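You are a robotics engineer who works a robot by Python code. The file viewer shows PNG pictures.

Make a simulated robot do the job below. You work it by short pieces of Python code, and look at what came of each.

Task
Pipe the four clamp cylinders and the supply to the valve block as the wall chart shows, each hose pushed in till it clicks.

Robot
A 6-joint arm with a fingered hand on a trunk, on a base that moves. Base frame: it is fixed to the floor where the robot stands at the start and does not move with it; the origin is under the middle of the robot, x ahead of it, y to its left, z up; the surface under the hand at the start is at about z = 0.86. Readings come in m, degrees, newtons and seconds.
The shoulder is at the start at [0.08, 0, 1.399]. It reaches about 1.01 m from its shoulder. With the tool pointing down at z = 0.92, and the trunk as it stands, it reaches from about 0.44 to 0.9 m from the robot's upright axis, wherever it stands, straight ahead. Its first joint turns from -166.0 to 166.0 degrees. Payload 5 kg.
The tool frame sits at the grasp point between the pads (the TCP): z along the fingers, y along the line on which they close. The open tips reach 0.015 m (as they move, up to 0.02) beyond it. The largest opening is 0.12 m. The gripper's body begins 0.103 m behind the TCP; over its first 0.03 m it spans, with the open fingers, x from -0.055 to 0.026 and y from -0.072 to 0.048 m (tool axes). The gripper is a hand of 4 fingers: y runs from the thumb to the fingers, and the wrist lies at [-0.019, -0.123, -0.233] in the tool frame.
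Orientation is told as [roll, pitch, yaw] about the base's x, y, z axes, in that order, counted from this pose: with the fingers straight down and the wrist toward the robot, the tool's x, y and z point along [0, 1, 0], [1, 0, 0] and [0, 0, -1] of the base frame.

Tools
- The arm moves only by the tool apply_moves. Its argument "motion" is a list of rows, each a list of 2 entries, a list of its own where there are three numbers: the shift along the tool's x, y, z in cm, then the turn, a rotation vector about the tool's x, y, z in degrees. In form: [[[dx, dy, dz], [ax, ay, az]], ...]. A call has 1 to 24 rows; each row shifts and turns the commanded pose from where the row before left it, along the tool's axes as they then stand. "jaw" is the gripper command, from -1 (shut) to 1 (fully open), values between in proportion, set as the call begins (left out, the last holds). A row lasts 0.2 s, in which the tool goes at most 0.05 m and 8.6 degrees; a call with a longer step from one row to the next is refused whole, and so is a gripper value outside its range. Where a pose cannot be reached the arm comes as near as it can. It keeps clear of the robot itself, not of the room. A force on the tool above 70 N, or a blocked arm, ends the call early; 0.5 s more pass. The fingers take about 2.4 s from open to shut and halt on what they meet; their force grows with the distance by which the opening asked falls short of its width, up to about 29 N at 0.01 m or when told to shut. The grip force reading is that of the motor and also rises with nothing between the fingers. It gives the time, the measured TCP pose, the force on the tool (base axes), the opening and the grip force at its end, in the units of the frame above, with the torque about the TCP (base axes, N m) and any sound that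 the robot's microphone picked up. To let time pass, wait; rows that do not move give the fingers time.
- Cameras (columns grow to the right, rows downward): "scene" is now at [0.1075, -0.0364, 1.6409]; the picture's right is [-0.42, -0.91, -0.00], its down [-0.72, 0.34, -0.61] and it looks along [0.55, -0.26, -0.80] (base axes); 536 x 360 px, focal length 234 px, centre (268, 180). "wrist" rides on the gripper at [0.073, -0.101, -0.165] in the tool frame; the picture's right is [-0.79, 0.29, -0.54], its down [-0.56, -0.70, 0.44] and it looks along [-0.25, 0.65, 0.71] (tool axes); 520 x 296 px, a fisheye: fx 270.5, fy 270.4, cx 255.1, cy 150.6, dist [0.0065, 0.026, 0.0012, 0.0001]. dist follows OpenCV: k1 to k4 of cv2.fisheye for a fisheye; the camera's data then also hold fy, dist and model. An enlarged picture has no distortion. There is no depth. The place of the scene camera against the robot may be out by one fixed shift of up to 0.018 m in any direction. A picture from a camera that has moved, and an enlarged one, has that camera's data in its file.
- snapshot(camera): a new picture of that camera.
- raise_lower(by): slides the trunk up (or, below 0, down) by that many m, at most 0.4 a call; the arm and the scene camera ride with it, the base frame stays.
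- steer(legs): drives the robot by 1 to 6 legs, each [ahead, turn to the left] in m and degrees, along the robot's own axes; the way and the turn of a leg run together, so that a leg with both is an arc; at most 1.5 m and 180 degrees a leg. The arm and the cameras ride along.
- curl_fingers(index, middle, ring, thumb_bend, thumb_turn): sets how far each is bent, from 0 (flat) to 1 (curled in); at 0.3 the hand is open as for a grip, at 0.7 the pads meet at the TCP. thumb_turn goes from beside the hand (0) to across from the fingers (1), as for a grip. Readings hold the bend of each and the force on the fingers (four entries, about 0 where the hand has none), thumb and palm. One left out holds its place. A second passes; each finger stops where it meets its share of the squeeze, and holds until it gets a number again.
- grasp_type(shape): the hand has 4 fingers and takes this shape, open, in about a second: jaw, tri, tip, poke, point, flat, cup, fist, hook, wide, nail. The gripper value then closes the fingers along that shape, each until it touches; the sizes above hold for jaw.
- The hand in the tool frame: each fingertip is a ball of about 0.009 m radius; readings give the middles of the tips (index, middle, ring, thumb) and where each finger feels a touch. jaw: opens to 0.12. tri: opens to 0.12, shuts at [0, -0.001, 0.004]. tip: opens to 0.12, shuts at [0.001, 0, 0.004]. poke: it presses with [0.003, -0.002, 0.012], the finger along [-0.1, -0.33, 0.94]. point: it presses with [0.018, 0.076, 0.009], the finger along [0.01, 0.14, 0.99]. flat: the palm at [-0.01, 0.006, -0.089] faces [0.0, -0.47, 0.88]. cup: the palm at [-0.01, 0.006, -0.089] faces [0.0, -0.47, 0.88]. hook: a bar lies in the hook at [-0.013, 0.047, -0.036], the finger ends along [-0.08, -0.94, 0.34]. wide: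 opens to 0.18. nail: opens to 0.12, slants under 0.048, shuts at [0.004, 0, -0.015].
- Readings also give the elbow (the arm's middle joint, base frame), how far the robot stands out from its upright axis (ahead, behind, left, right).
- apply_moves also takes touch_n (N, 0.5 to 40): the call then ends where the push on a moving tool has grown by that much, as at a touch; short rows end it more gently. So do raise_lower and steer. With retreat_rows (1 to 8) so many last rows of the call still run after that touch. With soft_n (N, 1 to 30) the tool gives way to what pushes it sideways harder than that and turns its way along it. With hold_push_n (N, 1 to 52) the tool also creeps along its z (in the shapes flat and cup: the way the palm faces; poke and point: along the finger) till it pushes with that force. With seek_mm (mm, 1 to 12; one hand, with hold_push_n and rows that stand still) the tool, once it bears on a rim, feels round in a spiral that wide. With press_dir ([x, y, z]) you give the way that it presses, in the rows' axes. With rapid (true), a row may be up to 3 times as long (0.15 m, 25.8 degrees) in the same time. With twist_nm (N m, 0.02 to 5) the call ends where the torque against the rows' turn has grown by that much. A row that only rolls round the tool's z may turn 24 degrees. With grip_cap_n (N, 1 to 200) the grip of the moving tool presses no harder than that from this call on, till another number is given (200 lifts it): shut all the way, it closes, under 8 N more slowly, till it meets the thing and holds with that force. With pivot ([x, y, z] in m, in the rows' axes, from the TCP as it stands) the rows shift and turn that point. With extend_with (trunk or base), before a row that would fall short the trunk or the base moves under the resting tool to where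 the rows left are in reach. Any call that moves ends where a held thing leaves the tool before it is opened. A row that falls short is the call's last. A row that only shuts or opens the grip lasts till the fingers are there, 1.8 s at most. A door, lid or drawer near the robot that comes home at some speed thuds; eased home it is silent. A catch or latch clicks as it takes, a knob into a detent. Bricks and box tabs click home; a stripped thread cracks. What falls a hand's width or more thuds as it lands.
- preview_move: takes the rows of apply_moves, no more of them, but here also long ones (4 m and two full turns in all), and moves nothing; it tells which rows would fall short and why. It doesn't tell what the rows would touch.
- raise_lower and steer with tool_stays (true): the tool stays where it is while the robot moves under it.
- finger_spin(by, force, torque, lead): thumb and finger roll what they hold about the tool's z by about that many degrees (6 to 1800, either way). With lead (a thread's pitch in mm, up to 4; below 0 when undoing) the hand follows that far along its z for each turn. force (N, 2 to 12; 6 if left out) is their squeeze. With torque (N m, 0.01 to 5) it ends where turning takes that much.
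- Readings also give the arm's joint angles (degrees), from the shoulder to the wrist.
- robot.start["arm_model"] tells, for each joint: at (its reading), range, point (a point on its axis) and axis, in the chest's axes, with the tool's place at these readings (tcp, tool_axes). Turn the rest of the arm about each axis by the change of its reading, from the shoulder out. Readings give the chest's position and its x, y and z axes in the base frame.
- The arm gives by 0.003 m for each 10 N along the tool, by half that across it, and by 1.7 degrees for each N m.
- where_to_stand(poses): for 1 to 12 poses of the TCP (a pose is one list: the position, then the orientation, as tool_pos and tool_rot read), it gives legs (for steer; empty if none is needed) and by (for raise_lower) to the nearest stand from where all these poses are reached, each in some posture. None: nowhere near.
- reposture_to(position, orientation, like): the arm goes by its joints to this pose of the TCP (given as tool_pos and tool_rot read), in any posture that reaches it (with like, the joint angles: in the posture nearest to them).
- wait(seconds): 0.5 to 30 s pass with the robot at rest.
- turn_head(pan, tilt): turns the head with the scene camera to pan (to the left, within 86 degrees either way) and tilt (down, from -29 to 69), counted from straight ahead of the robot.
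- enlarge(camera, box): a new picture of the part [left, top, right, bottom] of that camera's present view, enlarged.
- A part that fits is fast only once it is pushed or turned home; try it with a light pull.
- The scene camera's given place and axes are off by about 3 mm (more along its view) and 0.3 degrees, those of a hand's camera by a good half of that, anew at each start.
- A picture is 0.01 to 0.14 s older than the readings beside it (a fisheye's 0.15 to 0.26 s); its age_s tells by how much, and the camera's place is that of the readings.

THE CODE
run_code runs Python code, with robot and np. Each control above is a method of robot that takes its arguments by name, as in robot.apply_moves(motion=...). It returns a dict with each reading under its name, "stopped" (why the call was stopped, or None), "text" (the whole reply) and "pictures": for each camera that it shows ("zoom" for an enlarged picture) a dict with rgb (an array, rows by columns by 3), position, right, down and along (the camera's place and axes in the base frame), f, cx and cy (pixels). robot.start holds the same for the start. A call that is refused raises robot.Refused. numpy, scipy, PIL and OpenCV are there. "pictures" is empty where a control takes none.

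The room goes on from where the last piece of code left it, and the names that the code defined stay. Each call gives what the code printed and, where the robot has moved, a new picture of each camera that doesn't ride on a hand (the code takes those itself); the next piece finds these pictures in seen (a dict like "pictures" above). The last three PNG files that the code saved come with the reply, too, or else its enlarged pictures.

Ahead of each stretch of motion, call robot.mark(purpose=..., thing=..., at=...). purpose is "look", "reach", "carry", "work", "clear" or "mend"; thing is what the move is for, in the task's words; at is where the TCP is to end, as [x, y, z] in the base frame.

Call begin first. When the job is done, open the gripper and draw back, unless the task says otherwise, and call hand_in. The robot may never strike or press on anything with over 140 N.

Request:
begin()

```text
The code runs in /workdir/runs/start0.
time_s: 0.0
tool_pos: [0.3075, -0.6454, 1.1958]
tool_rot: [0.1, 0.0, 0.0]
ft_force: [0.0, -0.6, 0.2]
wrist_torque: [0.0, 0.04, -0.02]
opening: 0.1195
gripper_force: 0.0
shape: jaw
bend: [0.3, 0.3, 0.3, 0.3, 0.97]
finger forces: [0.0, 0.1, 0.0, 0.1, 0.0, 0.0]
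fingertips: [[0.0081, 0.0675, 0.0046], [-0.0141, 0.0689, 0.0049], [-0.036, 0.0699, 0.0006], [-0.0002, -0.069, 0.0024]]
joint angles: [81.0, 63.3, 0.0, 64.8, 40.8, -114.7, -59.0]
elbow: [0.1417, -0.3752, 1.2492]
trunk travel left (down, up): [-0.678, 0.162]
robot x, y, heading: [0.0013, 0.0002, -0.2]
stands out: [0.4, 0.296, 0.338, 0.721]
chest position: [0.0003, -0.0, 1.398]
chest axes: [[1.0, 0.0, -0.0001], [0.0, 1.0, 0.0003], [0.0001, -0.0003, 1.0]]
head pan, tilt: [-24.9, 52.6]
at 0 s; pictures: scene
```

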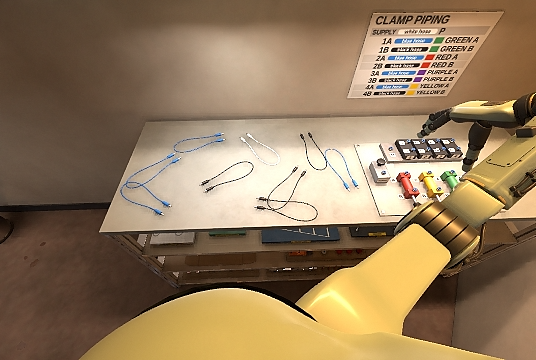

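```python
print(robot.start.keys())
print(robot.start['arm_model'])
from PIL import Image
def save(p,name,scale=1):
    im=Image.fromarray(p['rgb'])
    if scale!=1: im=im.resize((int(im.width*scale),int(im.height*scale)),Image.LANCZOS)
    im.save(name)
r=robot.enlarge(camera='scene',box=[340,0,510,110]); print(r['text']); save(r['pictures']['zoom'],'a.png')
r=robot.enlarge(camera='scene',box=[345,115,515,225]); save(r['pictures']['zoom'],'b.png')
print({k:v for k,v in r['pictures']['zoom'].items() if k!='rgb'}, r['pictures']['zoom']['rgb'].shape)
r=robot.snapshot(camera='wrist'); save(r['pictures']['wrist'],'c.png',2)
print({k:v for k,v in r['pictures']['wrist'].items() if k!='rgb'})
```

```text
dict_keys(['stopped', 'text', 'time_s', 'tool_pos', 'tool_rot', 'ft_force', 'wrist_torque', 'opening', 'gripper_force', 'shape', 'bend', 'finger forces', 'fingertips', 'joint angles', 'elbow', 'trunk travel left (down, up)', 'robot x, y, heading', 'stands out', 'chest position', 'chest axes', 'head pan, tilt', 'pictures', 'arm_model'])
{'at': [81.04, 63.26, 0.0, 64.77, 40.85, -114.72, -58.95], 'range': [[-164.0, 164.0], [-66.0, 124.0], [0.0, 0.0], [2.0, 147.0], [-164.0, 164.0], [-115.0, 115.0], [-172.0, 172.0]], 'point': [[0.0799, 0.0004, 0.1051], [0.0799, 0.0004, 0.0001], [0.0969, -0.1074, -0.0549], [0.1393, -0.376, -0.1485], [0.1563, -0.4842, -0.1119], [0.1847, -0.664, 0.0305], [0.2268, -0.664, -0.0254]], 'axis': [[0.0001, -0.0003, -1.0], [-0.9878, -0.1557, 0.0], [0.0, 0.0, 0.0], [-0.9878, -0.1557, 0.0], [0.1226, -0.778, 0.6162], [-0.6844, -0.5159, -0.5151], [0.6015, -0.0004, -0.7988]], 'slides': [False, False, False, False, False, False, False], 'tcp': [0.3075, -0.6447, -0.2026], 'tool_axes': [[0.0001, 1.0, -0.0004], [1.0, -0.0001, -0.0004], [-0.0004, -0.0004, -1.0]]}
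3.15 times; it has an f, cx and cy of its own
{'position': array([ 0.1075, -0.0364,  1.6409]), 'right': array([-4.216e-01, -9.068e-01, -2.000e-04]), 'down': array([-0.7209,  0.3353, -0.6066]), 'along': array([ 0.5501, -0.2556, -0.795 ]), 'f': 739.1, 'cx': -242.8, 'cy': 211.5, 'age_s': 0.035} (360, 536, 3)
{'position': array([ 0.2068, -0.5728,  1.3599]), 'right': array([ 0.2882, -0.7888,  0.5429]), 'down': array([-0.6995, -0.5607, -0.4431]), 'along': array([ 0.6539, -0.252 , -0.7134]), 'f': 270.5, 'cx': 255.1, 'cy': 150.6, 'fy': 270.4, 'dist': array([0.0065, 0.026 , 0.0012, 0.0001]), 'model': 'fisheye', 'age_s': 0.205}
at 0 s; pictures: a.png, b.png, c.png
```

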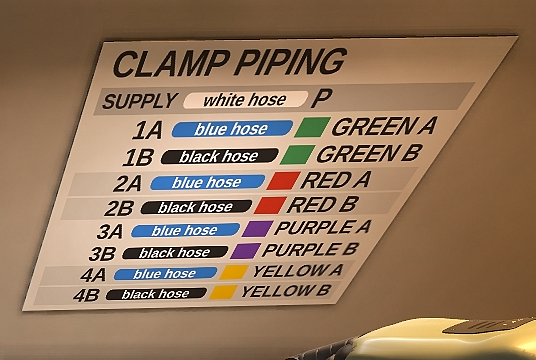

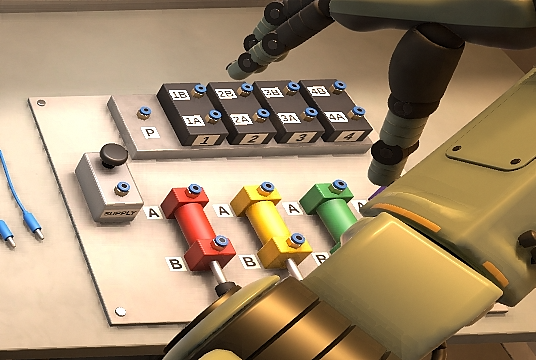

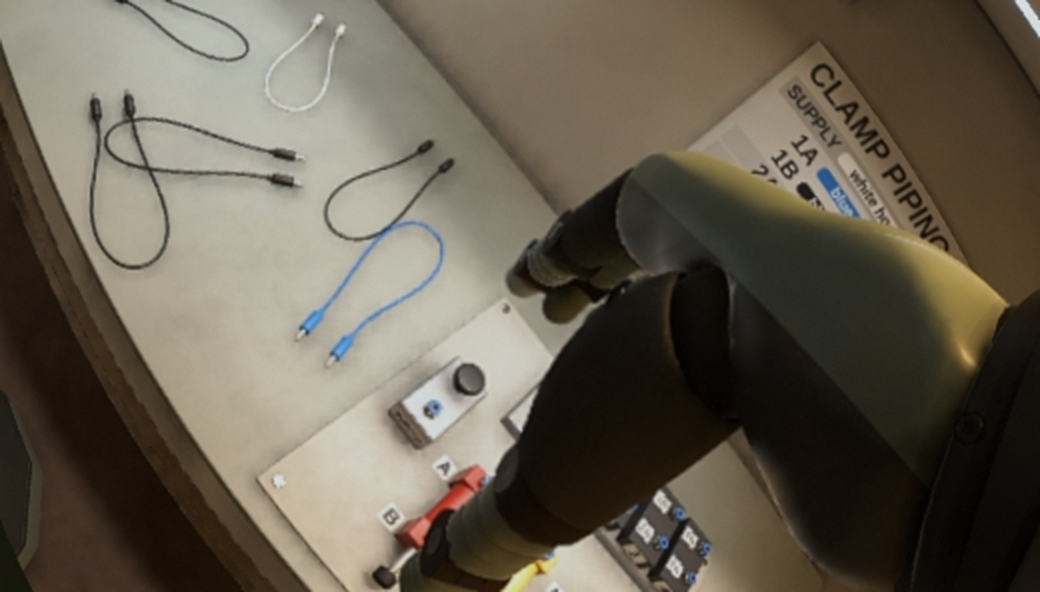

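```python
def zoom(box,name=None,cam='scene',scale=2):
    r=robot.enlarge(camera=cam,box=[int(b) for b in box]); p=r['pictures']['zoom']
    if name: save(p,name,scale)
    return p
z1=zoom([110,120,260,221],'a.png')
z2=zoom([225,120,375,221],'b.png')
z3=zoom([320,145,380,195],'c.png')
```

```text
at 0 s; pictures: a.png, b.png, c.png
```

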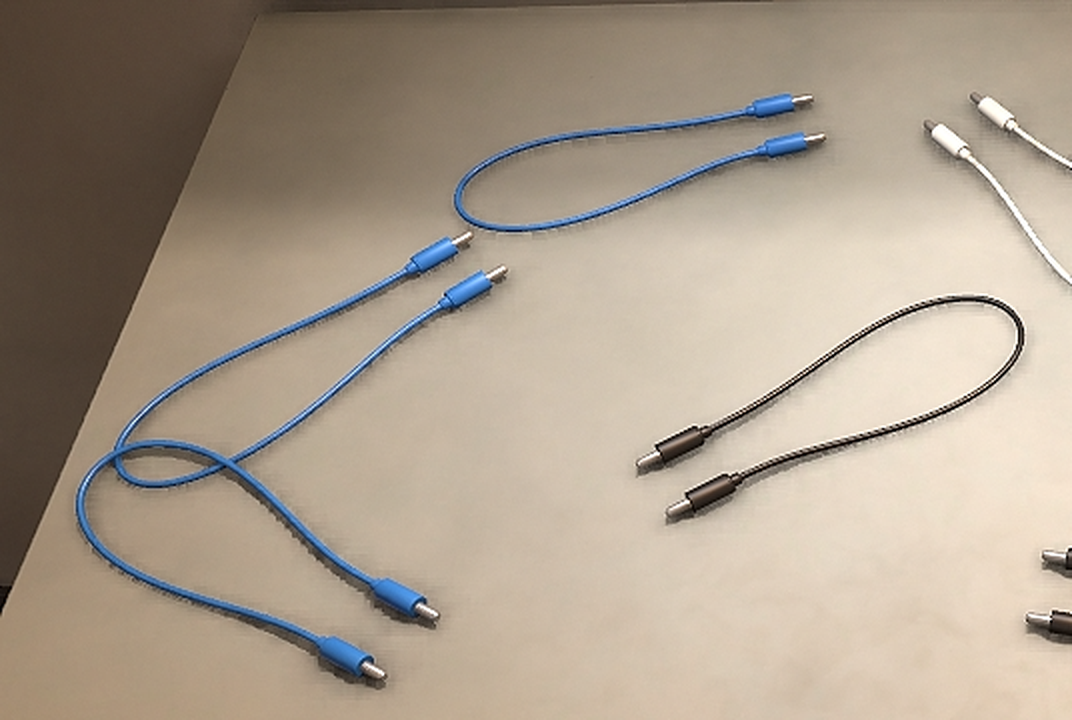

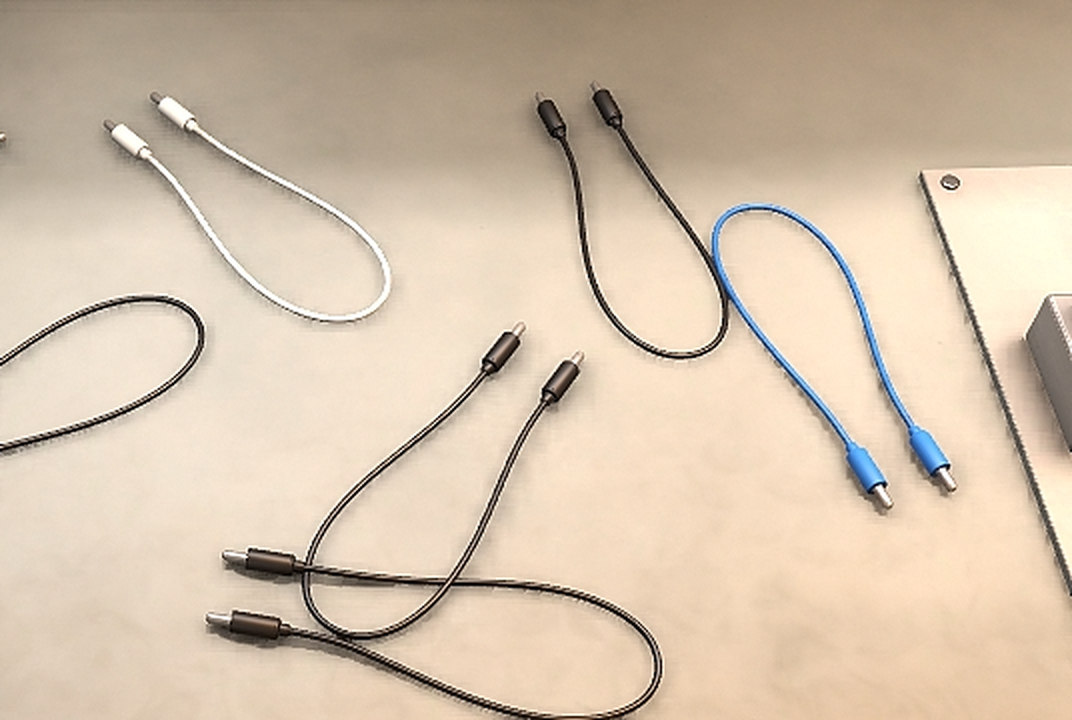

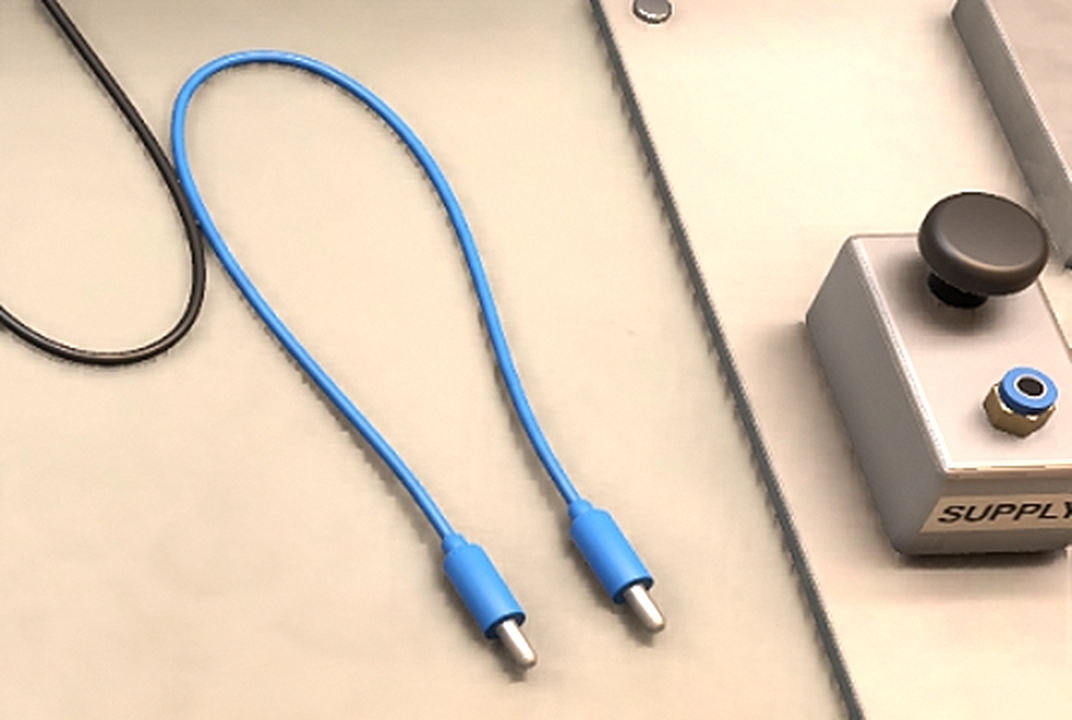

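```python
import cv2
from scipy.spatial.transform import Rotation as Rot
np.set_printoptions(precision=4,suppress=True,linewidth=160)
def ray(p,u,v):
    if p.get('model')=='fisheye':
        K=np.array([[p['f'],0,p['cx']],[0,p['fy'],p['cy']],[0,0,1.]])
        x,y=cv2.fisheye.undistortPoints(np.array([[[u,v]]],float),K,np.array(p['dist'],float))[0,0]
    else:
        x=(u-p['cx'])/p['f']; y=(v-p['cy'])/p['f']
    d=p['along']+x*p['right']+y*p['down']
    return np.array(p['position'],float), d/np.linalg.norm(d)
def onz(p,u,v,z,s=1,off=np.zeros(3)):
    o,d=ray(p,u/s,v/s); o=o+off
    return o+d*(z-o[2])/d[2]
def proj(p,X,off=np.zeros(3)):
    q=np.array(X,float)-p['position']-off
    c=np.array([q@p['right'],q@p['down'],q@p['along']])
    if p.get('model')=='fisheye':
        r=np.hypot(c[0],c[1]); th=np.arctan2(r,c[2]); k=p['dist']
        td=th*(1+k[0]*th**2+k[1]*th**4+k[2]*th**6+k[3]*th**8)
        return np.array([p['cx']+p['f']*td*c[0]/r,p['cy']+p['fy']*td*c[1]/r])
    return np.array([p['cx']+p['f']*c[0]/c[2],p['cy']+p['f']*c[1]/c[2]])
def tri(rays):
    A=np.zeros((3,3));b=np.zeros(3)
    for o,d in rays:
        M=np.eye(3)-np.outer(d,d);A+=M;b+=M@o
    X=np.linalg.solve(A,b)
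    return X,[float(np.linalg.norm(np.cross(X-o,d))) for o,d in rays]
S0=robot.start['pictures']['scene']
for nm,uv in dict(FL=(100,231),BL=(146,121),FR=(420,222),BR=(440,118),boardFL=(379,215),boardBL=(354,145)).items(): print(nm,onz(S0,*uv,0.86))
for nm,uv in dict(tip=(526,665),b0=(506,627),b1=(462,553),boot=(450,537),l=(462,600),r=(505,577)).items(): print(nm,onz(z3,*uv,0.867,2))
for nm,uv in dict(b1a=(770,105),b1b=(787,145),b2a=(432,255),b2b=(466,289),b3a=(398,596),b3b=(345,655),k1a=(680,443),k1b=(710,492)).items(): print(nm,onz(z1,*uv,0.867,2))
for nm,uv in dict(wa=(175,110),wb=(130,140),k2a=(550,115),k2b=(607,106),k3a=(502,350),k3b=(562,379),k4a=(270,561),k4b=(255,625),b4a=(866,468),b4b=(929,451)).items(): print(nm,onz(z2,*uv,0.867,2))
print('supply',onz(z3,1030,385,0.92,2))
zb=zoom([380,130,470,190],'a.png')
zc=zoom([365,160,455,220],'b.png')
zw=zoom([130,130,300,290],'c.png',cam='wrist')
print({k:v for k,v in zw.items() if k!='rgb'}, zw['rgb'].shape)
```

```text
FL [0.6934 0.3573 0.86  ]
BL [1.2639 0.1241 0.86  ]
FR [ 0.235  -0.7134  0.86  ]
BR [ 0.6383 -1.2787  0.86  ]
boardFL [ 0.3216 -0.5962  0.86  ]
boardBL [ 0.6651 -0.744   0.86  ]
tip [ 0.4545 -0.5568  0.867 ]
b0 [ 0.4675 -0.5597  0.867 ]
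b1 [ 0.4939 -0.564   0.867 ]
boot [ 0.5001 -0.5643  0.867 ]
l [ 0.4804 -0.5541  0.867 ]
r [ 0.4818 -0.57    0.867 ]
b1a [ 0.9976 -0.1806  0.867 ]
b1b [ 0.9548 -0.179   0.867 ]
b2a [0.9532 0.0557 0.867 ]
b2b [0.915  0.0421 0.867 ]
b3a [0.7057 0.1209 0.867 ]
b3b [0.6804 0.1529 0.867 ]
k1a [ 0.7422 -0.0458  0.867 ]
k1b [ 0.7012 -0.0517  0.867 ]
wa [ 0.9282 -0.318   0.867 ]
wb [ 0.9134 -0.2795  0.867 ]
k2a [ 0.816  -0.5472  0.867 ]
k2b [ 0.8075 -0.587   0.867 ]
k3a [ 0.6471 -0.4165  0.867 ]
k3b [ 0.6123 -0.4379  0.867 ]
k4a [ 0.5683 -0.2276  0.867 ]
k4b [ 0.5347 -0.2037  0.867 ]
b4a [ 0.4821 -0.5625  0.867 ]
b4b [ 0.4768 -0.6028  0.867 ]
supply [ 0.4488 -0.7047  0.92  ]
{'position': array([ 0.2068, -0.5728,  1.3599]), 'right': array([ 0.2882, -0.7888,  0.5429]), 'down': array([-0.6995, -0.5607, -0.4431]), 'along': array([ 0.6539, -0.252 , -0.7134]), 'f': 711.4, 'cx': 389.1, 'cy': 72.1, 'age_s': 0.205} (520, 520, 3)
at 0 s; pictures: a.png, b.png, c.png
```

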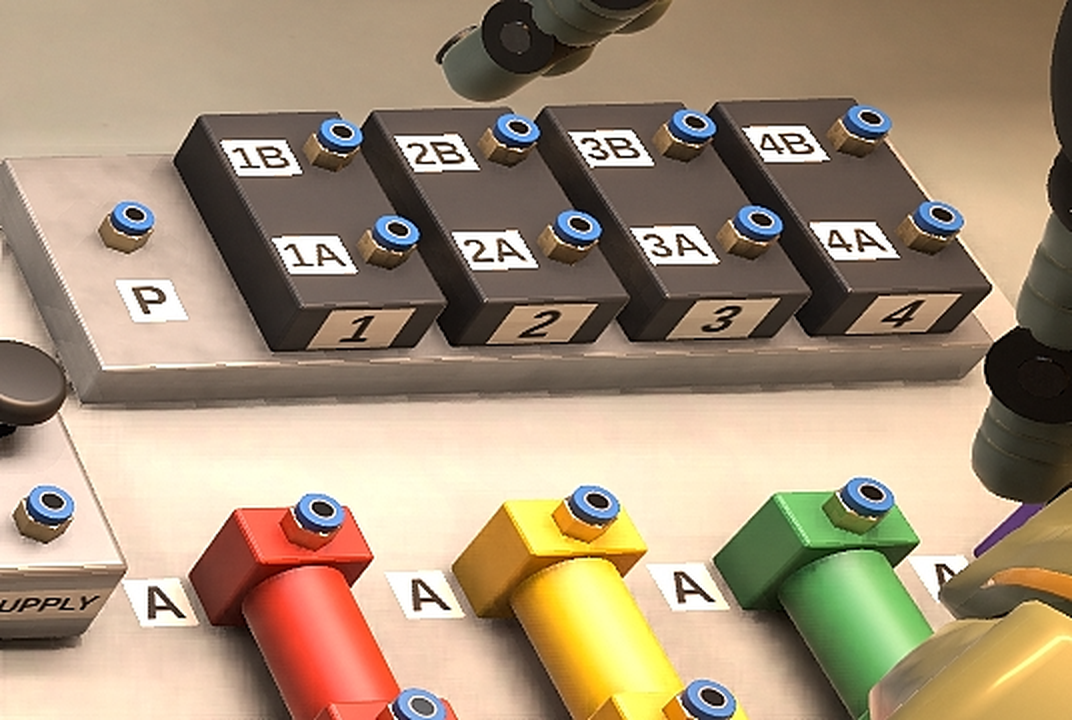

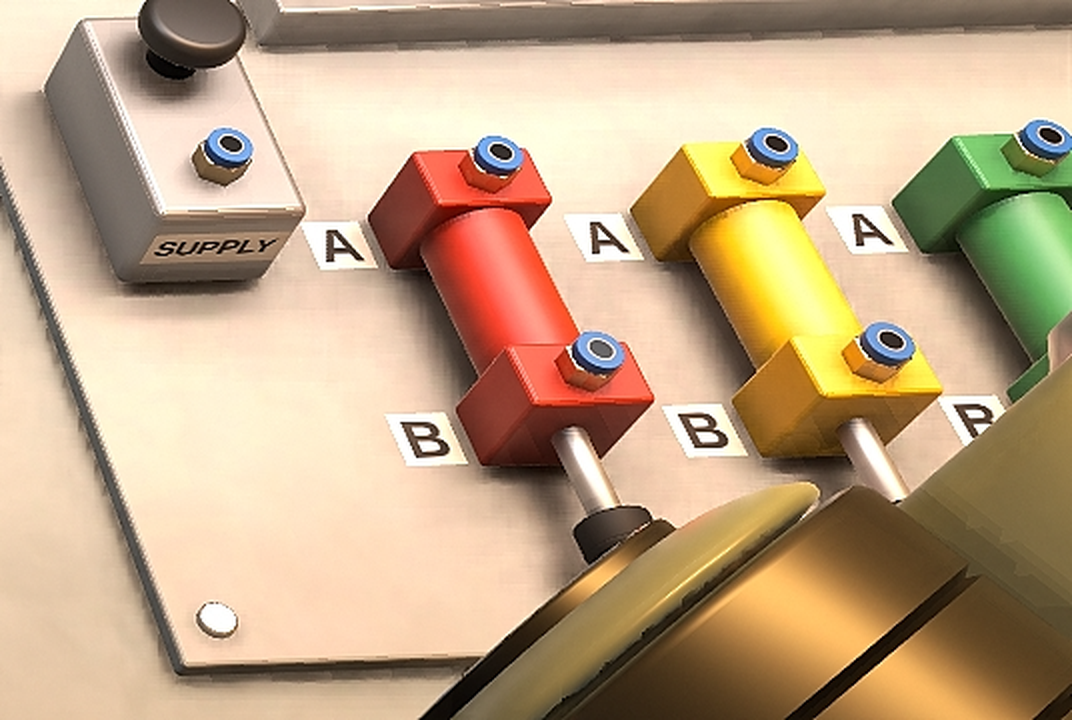

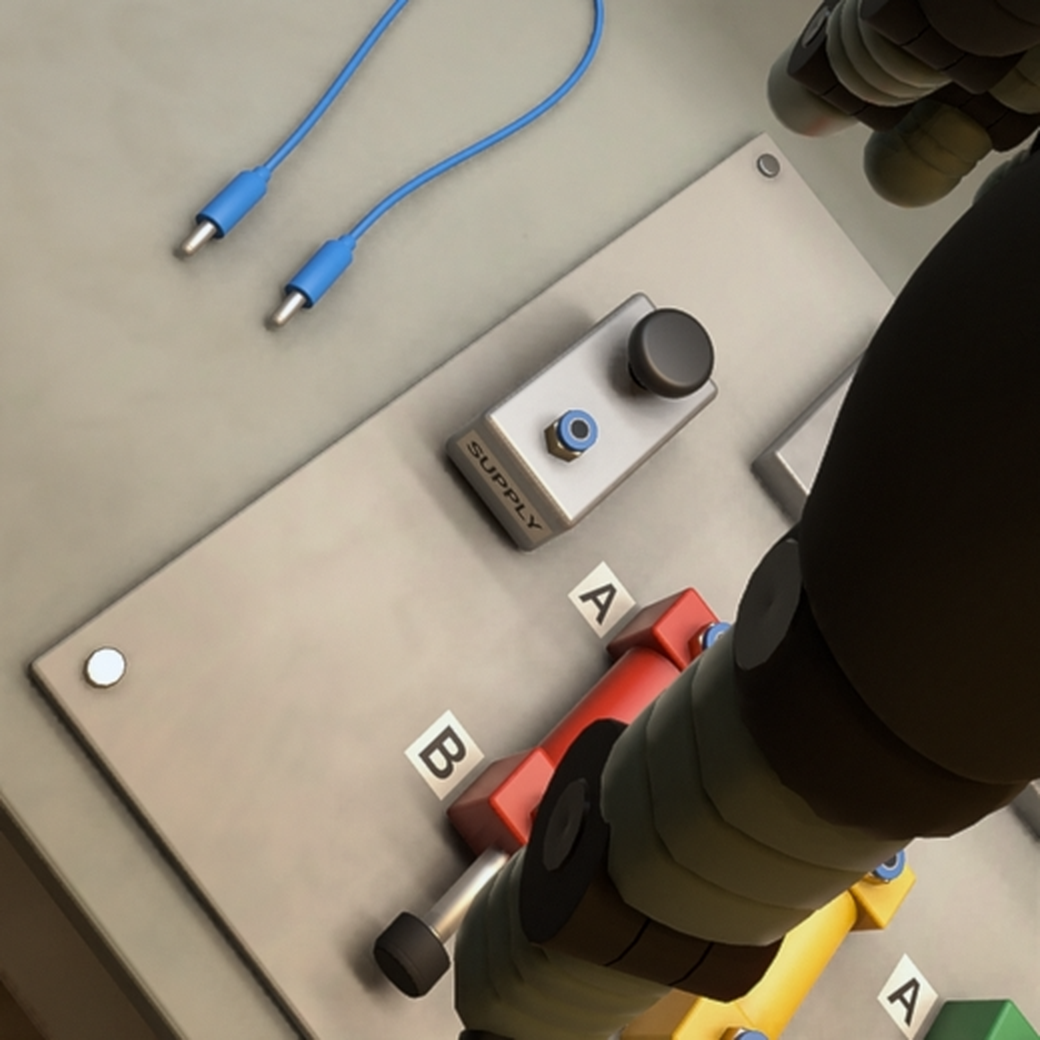

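```python
AM=robot.start['arm_model']
R0=np.array([[0,1,0],[1,0,0],[0,0,-1.]]).T
def rpy2R(rpy): return Rot.from_euler('xyz',rpy,degrees=True).as_matrix()@R0
def R2rpy(R): return Rot.from_matrix(R@R0.T).as_euler('xyz',degrees=True)
# triangulate between wrist zoom (zw) and scene zooms
pairs={'supply':((zw,579,429),(zc,230,144)),
 'screwFL':((zw,105,666),(zc,217,619)),
 'screwBL':((zw,768,164),(z3,652,8)),
 'tipA':((zw,184,253),(z3,526,662)),
 'tipB':((zw,273,323),(z3,655,626)),
 'knob':((zw,676,351),(z3,985,236)),
 'labA':((zw,601,600),(zc,338,245)),
 'labB':((zw,444,755),(zc,427,439)),
 'cornerFL':((zw,33,664),(zc,178,664)),
 }
for k,v in pairs.items():
    X,e=tri([ray(p,u/2,w/2) for p,u,w in v]); print(k,X,np.round(e,4))
# fingertips projected in the scene
R=rpy2R(robot.start['tool_rot']); T=np.array(robot.start['tool_pos'])
for f in robot.start['fingertips']:
    print(proj(zb,T+R@np.array(f))*2, proj(zw,T+R@np.array(f))*2)
zh=zoom([400,80,536,200],'a.png')
zr=zoom([380,200,536,360],'b.png')
print([m for m in dir(robot) if not m.startswith('_')])
```

```text
supply [ 0.444  -0.6992  0.9243] [0.002 0.002]
screwFL [ 0.3201 -0.6088  0.875 ] [0.0015 0.0015]
screwBL [ 0.6422 -0.745   0.8728] [0.0024 0.0024]
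tipA [ 0.4518 -0.5555  0.8686] [0.0026 0.0026]
tipB [ 0.4459 -0.5946  0.8701] [0.0027 0.0027]
knob [ 0.4885 -0.7189  0.9312] [0.0023 0.0023]
labA [ 0.4169 -0.7489  0.8735] [0.0023 0.0023]
labB [ 0.3431 -0.7174  0.8751] [0.0018 0.0018]
cornerFL [ 0.3137 -0.5911  0.8692] [0.0021 0.0021]
[499.4916  82.5987] [823.0167 105.2482]
[563.0372  53.171 ] [921.4038 171.5377]
[636.5035  10.8796] [1029.9571  224.9926]
[1045.6307  467.8121] [563.3596 977.2038]
['Refused', 'start']
at 0 s; pictures: a.png, b.png
```

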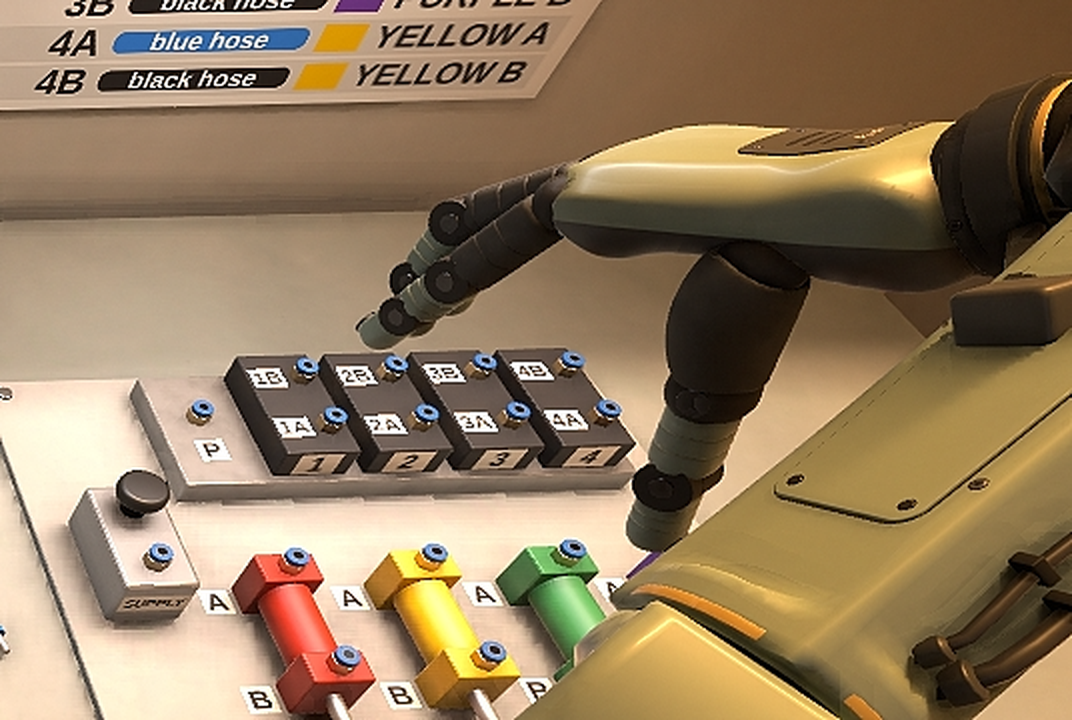

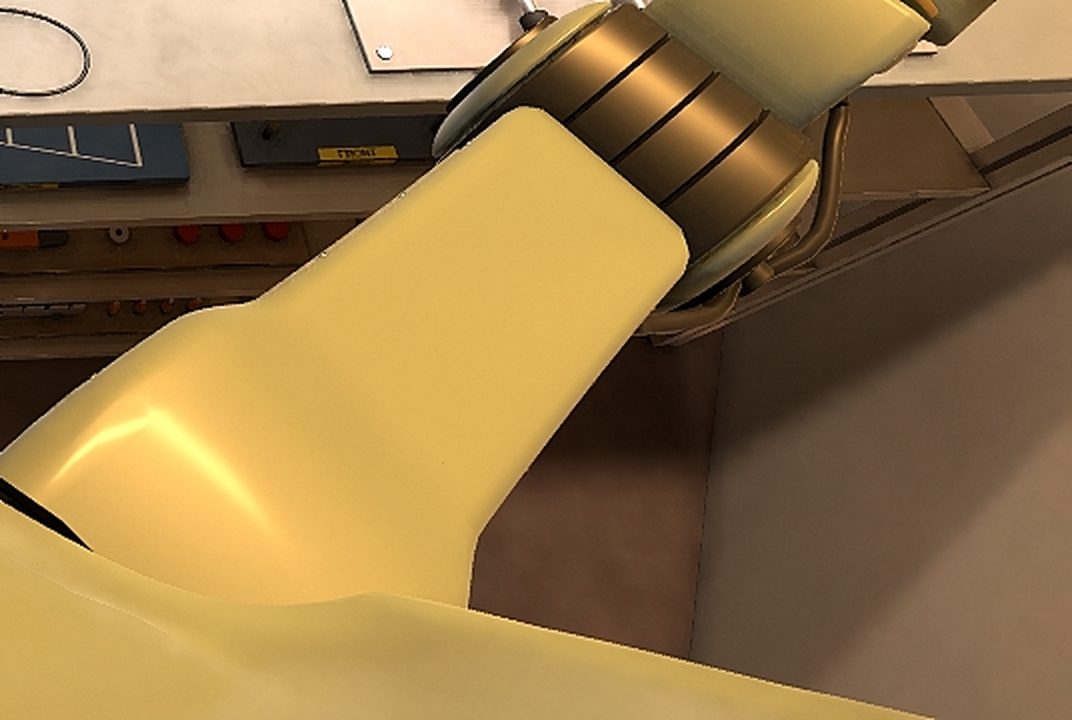

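```python
from scipy.optimize import least_squares
tips=[(T+R@np.array(robot.start['fingertips'][0]),zb,473,68),(T+R@np.array(robot.start['fingertips'][3]),zb,1015,462)]
def res(x):
    off=x[:3]; r=[]
    for k,((p1,u1,v1),(p2,u2,v2)) in pairs.items():
        o2,d2=ray(p2,u2/2,v2/2); o1,d1=ray(p1,u1/2,v1/2)
        n=np.cross(d1,d2); n/=np.linalg.norm(n)
        r.append((o2+off-o1)@n/0.002)
    for X,p,u,v in tips:
        r+=list((proj(p,X,off)*2-np.array([u,v]))/8)
    r+=list(off/0.012)
    return r
s=least_squares(res,np.zeros(3)); off=s.x; print(off,np.round(s.fun,1))
P0={}
for k,((p1,u1,v1),(p2,u2,v2)) in pairs.items():
    o2,d2=ray(p2,u2/2,v2/2); X,e=tri([ray(p1,u1/2,v1/2),(o2+off,d2)]); P0[k]=X; print(k,X,np.round(e,4))
d=P0['screwBL']-P0['screwFL']; TH=np.arctan2(d[1],d[0]); print('bench normal',np.degrees(TH))
def Rz(a): return Rot.from_euler('z',a,degrees=True).as_matrix()
RB=Rz(np.degrees(TH))
def tob(X): return RB.T@np.array(X,float)
def frb(X): return RB@np.array(X,float)
for nm,(p,u,v,z) in dict(wall1=(zr,720,335,0),wall2=(zr,690,655,0),BR=(zh,885,295,0.86),BR2=(zh,935,340,0.86),edge1=(zr,1060,88,0.86),edge2=(zr,10,118,0.86),boardFR=(zr,936,52,0.868),boardFL=(zr,370,71,0.868),back=(zh,300,212,0.86),boardback=(zh,50,381,0.868)).items():
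    print(nm,tob(onz(p,u,v,z,2,off)))
for nm,uv in dict(FL=(100,231),BL=(146,121)).items(): print(nm,tob(onz(S0,*uv,0.86,1,off)))
```

```text
[-0.0031 -0.0089 -0.0048] [ 0.1  0.8 -0.7 -0.4 -0.5 -0.4 -0.1  0.5  0.2 -0.1  0.2  0.5 -0.7 -0.3 -0.7 -0.4]
supply [ 0.4365 -0.6959  0.9338] [0.0001 0.0001]
screwFL [ 0.3158 -0.6084  0.883 ] [0.0008 0.0008]
screwBL [ 0.6296 -0.7401  0.8845] [0.0007 0.0007]
tipA [ 0.4449 -0.5557  0.8778] [0.0004 0.0004]
tipB [ 0.4389 -0.594   0.8794] [0.0005 0.0005]
knob [ 0.4796 -0.7148  0.9413] [0.0004 0.0004]
labA [ 0.4102 -0.7449  0.8836] [0.0001 0.0001]
labB [ 0.3384 -0.7148  0.8836] [0.0005 0.0005]
cornerFL [ 0.3096 -0.591   0.8771] [0.0002 0.0002]
bench normal -22.77466676351671
wall1 [ 0.5161 -1.2912  0.    ]
wall2 [ 0.1348 -1.047   0.    ]
BR [ 0.9796 -1.2161  0.86  ]
BR2 [ 0.9246 -1.2208  0.86  ]
edge1 [ 0.4851 -0.9945  0.86  ]
edge2 [ 0.4909 -0.1313  0.86  ]
boardFR [ 0.5176 -0.9055  0.868 ]
boardFL [ 0.5178 -0.4301  0.868 ]
back [ 1.1064 -0.7739  0.86  ]
boardback [ 0.8967 -0.4878  0.868 ]
FL [0.4993 0.5848 0.86  ]
BL [1.1117 0.5906 0.86  ]
at 0 s; pictures: none, as the robot has not moved
```

```python
robot.mark(purpose='look',thing='floor beside the bench',at=list(T))
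r=robot.turn_head(pan=-84,tilt=45); print(r['text'])
print(r['pictures'].keys())
S1=robot.snapshot(camera='scene')['pictures']['scene']; save(S1,'a.png',2)
print({k:v for k,v in S1.items() if k!='rgb'})
```

```text
time_s: 1.7
tool_pos: [0.3075, -0.6454, 1.1958]
tool_rot: [0.1, 0.0, 0.0]
ft_force: [-0.8, -0.5, -0.9]
wrist_torque: [0.02, -0.03, -0.02]
opening: 0.1195
gripper_force: 0.1
shape: jaw
bend: [0.3, 0.3, 0.3, 0.3, 0.97]
finger forces: [0.1, 0.0, 0.0, 0.0, 0.1, 0.1]
fingertips: [[0.0081, 0.0675, 0.0046], [-0.0141, 0.0689, 0.0049], [-0.036, 0.0699, 0.0006], [-0.0002, -0.069, 0.0024]]
joint angles: [81.0, 63.3, 0.0, 64.8, 40.8, -114.7, -58.9]
elbow: [0.1417, -0.3752, 1.2492]
trunk travel left (down, up): [-0.678, 0.162]
robot x, y, heading: [0.0013, 0.0002, -0.2]
stands out: [0.4, 0.296, 0.338, 0.721]
chest position: [0.0002, -0.0, 1.398]
chest axes: [[1.0, 0.0, 0.0], [0.0, 1.0, 0.0003], [0.0, -0.0003, 1.0]]
head pan, tilt: [-83.9, 45.0]
dict_keys([])
{'position': array([ 0.04  , -0.0939,  1.6528]), 'right': array([-0.9944, -0.1059,  0.    ]), 'down': array([-0.0749,  0.7038, -0.7065]), 'along': array([ 0.0748, -0.7025, -0.7077]), 'f': 234.4, 'cx': 268.0, 'cy': 180.0, 'age_s': 0.026}
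at 2 s; pictures: scene, a.png
```

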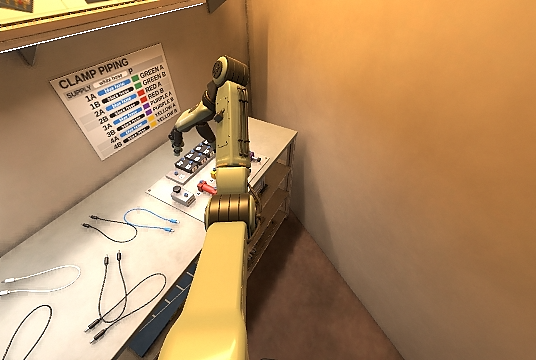

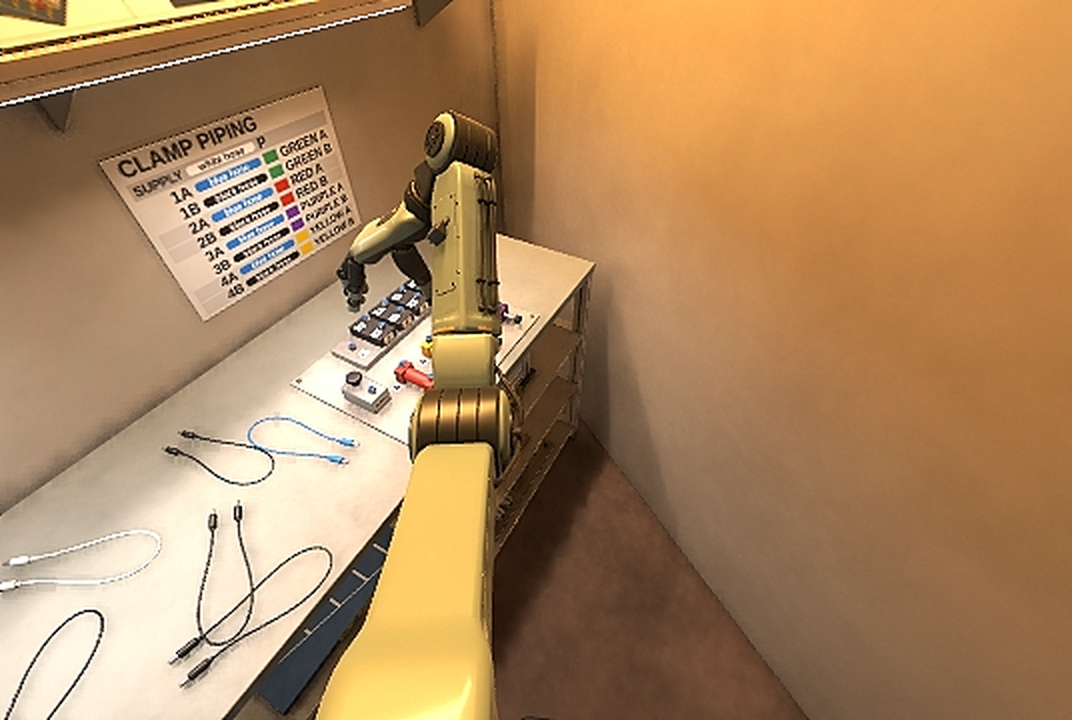

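```python
for nm,(p,u,v,z) in dict(wall1=(S1,585,425,0),wall2=(S1,808,718,0),FR=(S1,595,265,0.865),bFR=(S1,540,315,0.875),back=(S1,0,515,0.865),back2=(S1,335,282,0.865),front=(S1,222,718,0.865)).items():
    print(nm,tob(onz(p,u,v,z,2,off)))
def onu(p,u,v,U,s=1):
    o,d=ray(p,u/s,v/s); o=tob(o+off); d=tob(d); return o+d*(U-o[0])/d[0]
print('bracket bottom',onu(S1,63,130,1.11,2),'chart top',onu(S1,100,160,1.11,2),'shelf back',onu(S1,0,100,1.11,2),onu(S1,410,8,1.11,2))
print([onu(S1,0,60,U,2) for U in (0.8,0.9,1.0)])
# kinematics (chest frame)
IDX=[0,1,3,4,5,6]
QAT=np.array(AM['at'])[IDX]; PT=np.array(AM['point'])[IDX]; AX=np.array(AM['axis'])[IDX]; AX/=np.linalg.norm(AX,axis=1)[:,None]
RNG=np.array(AM['range'])[IDX]
TC=np.array(AM['tcp']); TA=np.array(AM['tool_axes']).T
U_,_,V_=np.linalg.svd(TA); TA=U_@V_
def rod(a,t):
    K=np.array([[0,-a[2],a[1]],[a[2],0,-a[0]],[-a[1],a[0],0]]); return np.eye(3)+np.sin(t)*K+(1-np.cos(t))*K@K
def fk(q,full=False):
    R=np.eye(3); t=np.zeros(3); pts=[]; axs=[]
    for i in range(6):
        pts.append(R@PT[i]+t); axs.append(R@AX[i])
        Ri=rod(AX[i],np.radians(q[i]-QAT[i])); ti=PT[i]-Ri@PT[i]
        t=R@ti+t; R=R@Ri
    if full: return R@TC+t,R@TA,np.array(pts),np.array(axs)
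    return R@TC+t,R@TA
print(fk([0,0,0,0,0,0],True))
print(fk([0,90,0,0,0,0],True))
zs=zoom([0,0,260,175],'a.png')
```

```text
wall1 [ 0.4871 -1.2735  0.    ]
wall2 [-0.4917 -0.6425  0.    ]
FR [ 0.4898 -1.1972  0.865 ]
bFR [ 0.5162 -0.9048  0.875 ]
back [1.0965 0.0343 0.865 ]
back2 [ 1.0998 -0.7638  0.865 ]
front [0.4924 0.0312 0.865 ]
bracket bottom [ 1.11   -0.405   1.3792] chart top [ 1.11   -0.4264  1.3244] shelf back [ 1.11   -0.3584  1.4343] [ 1.11   -1.2682  1.4275]
[array([ 0.8   , -0.2962,  1.5291]), array([ 0.9   , -0.3259,  1.5127]), array([ 1.    , -0.3556,  1.4963])]
(array([ 0.0376,  0.0195, -1.0071]), array([[ 0.0001,  0.7986, -0.6019],
       [ 1.    , -0.0002, -0.0002],
       [-0.0003, -0.6019, -0.7986]]), array([[ 0.0799,  0.0004,  0.1051],
       [ 0.0799,  0.0004,  0.0001],
       [ 0.1185,  0.0003, -0.4071],
       [ 0.0799,  0.0002, -0.5159],
       [ 0.0798,  0.0002, -0.747 ],
       [ 0.0798,  0.0001, -0.817 ]]), array([[ 0.0001, -0.0003, -1.    ],
       [-0.    , -1.    ,  0.0004],
       [-0.    , -1.    ,  0.0004],
       [-0.0001, -0.0004, -1.    ],
       [-0.    , -1.    ,  0.0003],
       [-0.0001, -0.0003, -1.    ]]))
(array([ 1.087 ,  0.0198, -0.0421]), array([[-0.    ,  0.6019,  0.7986],
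       [ 1.    ,  0.0003, -0.0002],
       [-0.0003,  0.7986, -0.6019]]), array([[ 0.0799,  0.0004,  0.1051],
       [ 0.0799,  0.0004,  0.0001],
       [ 0.4871,  0.0004,  0.0388],
       [ 0.5959,  0.0004,  0.0001],
       [ 0.827 ,  0.0004,  0.    ],
       [ 0.897 ,  0.0004, -0.    ]]), array([[ 0.0001, -0.0003, -1.    ],
       [-0.    , -1.    ,  0.0004],
       [-0.    , -1.    ,  0.0004],
       [ 1.    , -0.0001, -0.0001],
       [-0.    , -1.    ,  0.0003],
       [ 1.    , -0.    , -0.0001]]))
at 2 s; pictures: a.png
```

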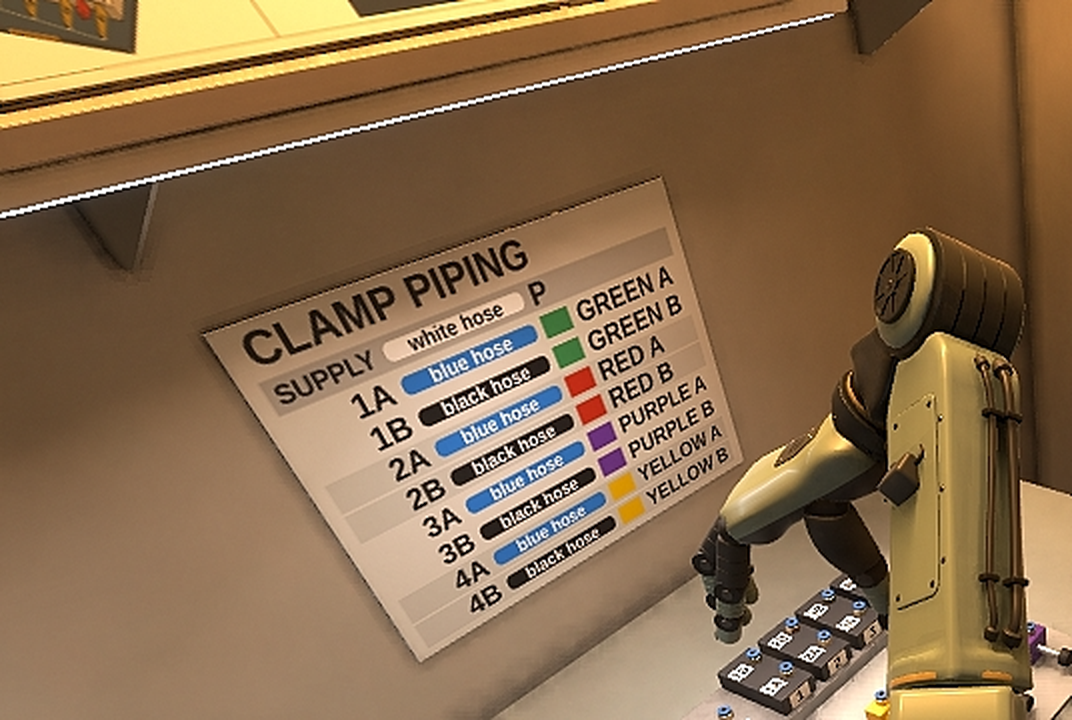

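```python
robot.mark(purpose='look',thing='floor beside the bench',at=list(T))
r=robot.turn_head(pan=-84,tilt=68)
S2=robot.snapshot(camera='scene')['pictures']['scene']; save(S2,'a.png',2)
print({k:v for k,v in S2.items() if k!='rgb'})
print(proj(S1,zw['position'],off), proj(zs,zw['position'],off)*2, proj(zh,zw['position'],off)*2)
```

```text
{'position': array([ 0.0367, -0.0637,  1.6208]), 'right': array([-0.9944, -0.1058,  0.    ]), 'down': array([-0.0981,  0.9222, -0.374 ]), 'along': array([ 0.0396, -0.3719, -0.9274]), 'f': 234.4, 'cx': 268.0, 'cy': 180.0, 'age_s': 0.03}
[216.9239 119.9862] [892.4122 493.6318] [954.6625 315.2639]
at 3 s; pictures: scene, a.png
```

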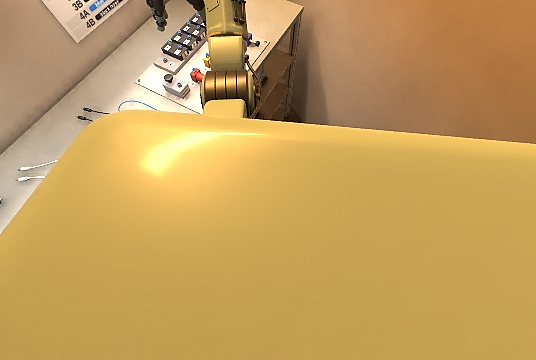

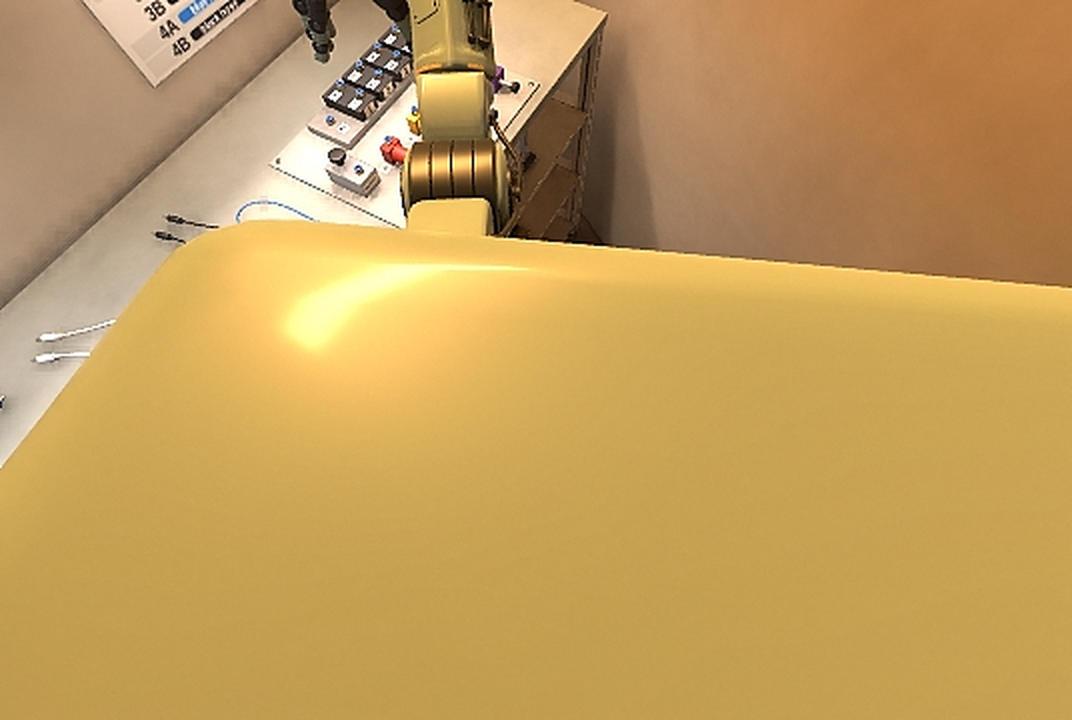

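```python
r=robot.turn_head(pan=-84,tilt=52)
S3=robot.snapshot(camera='scene')['pictures']['scene']; save(S3,'a.png',2)
print({k:v for k,v in S3.items() if k!='rgb'})
```

```text
{'position': array([ 0.0391, -0.0861,  1.6418]), 'right': array([-0.9944, -0.1058,  0.    ]), 'down': array([-0.0834,  0.7842, -0.6149]), 'along': array([ 0.065 , -0.6115, -0.7886]), 'f': 234.4, 'cx': 268.0, 'cy': 180.0, 'age_s': 0.021}
at 4 s; pictures: scene, a.png
```

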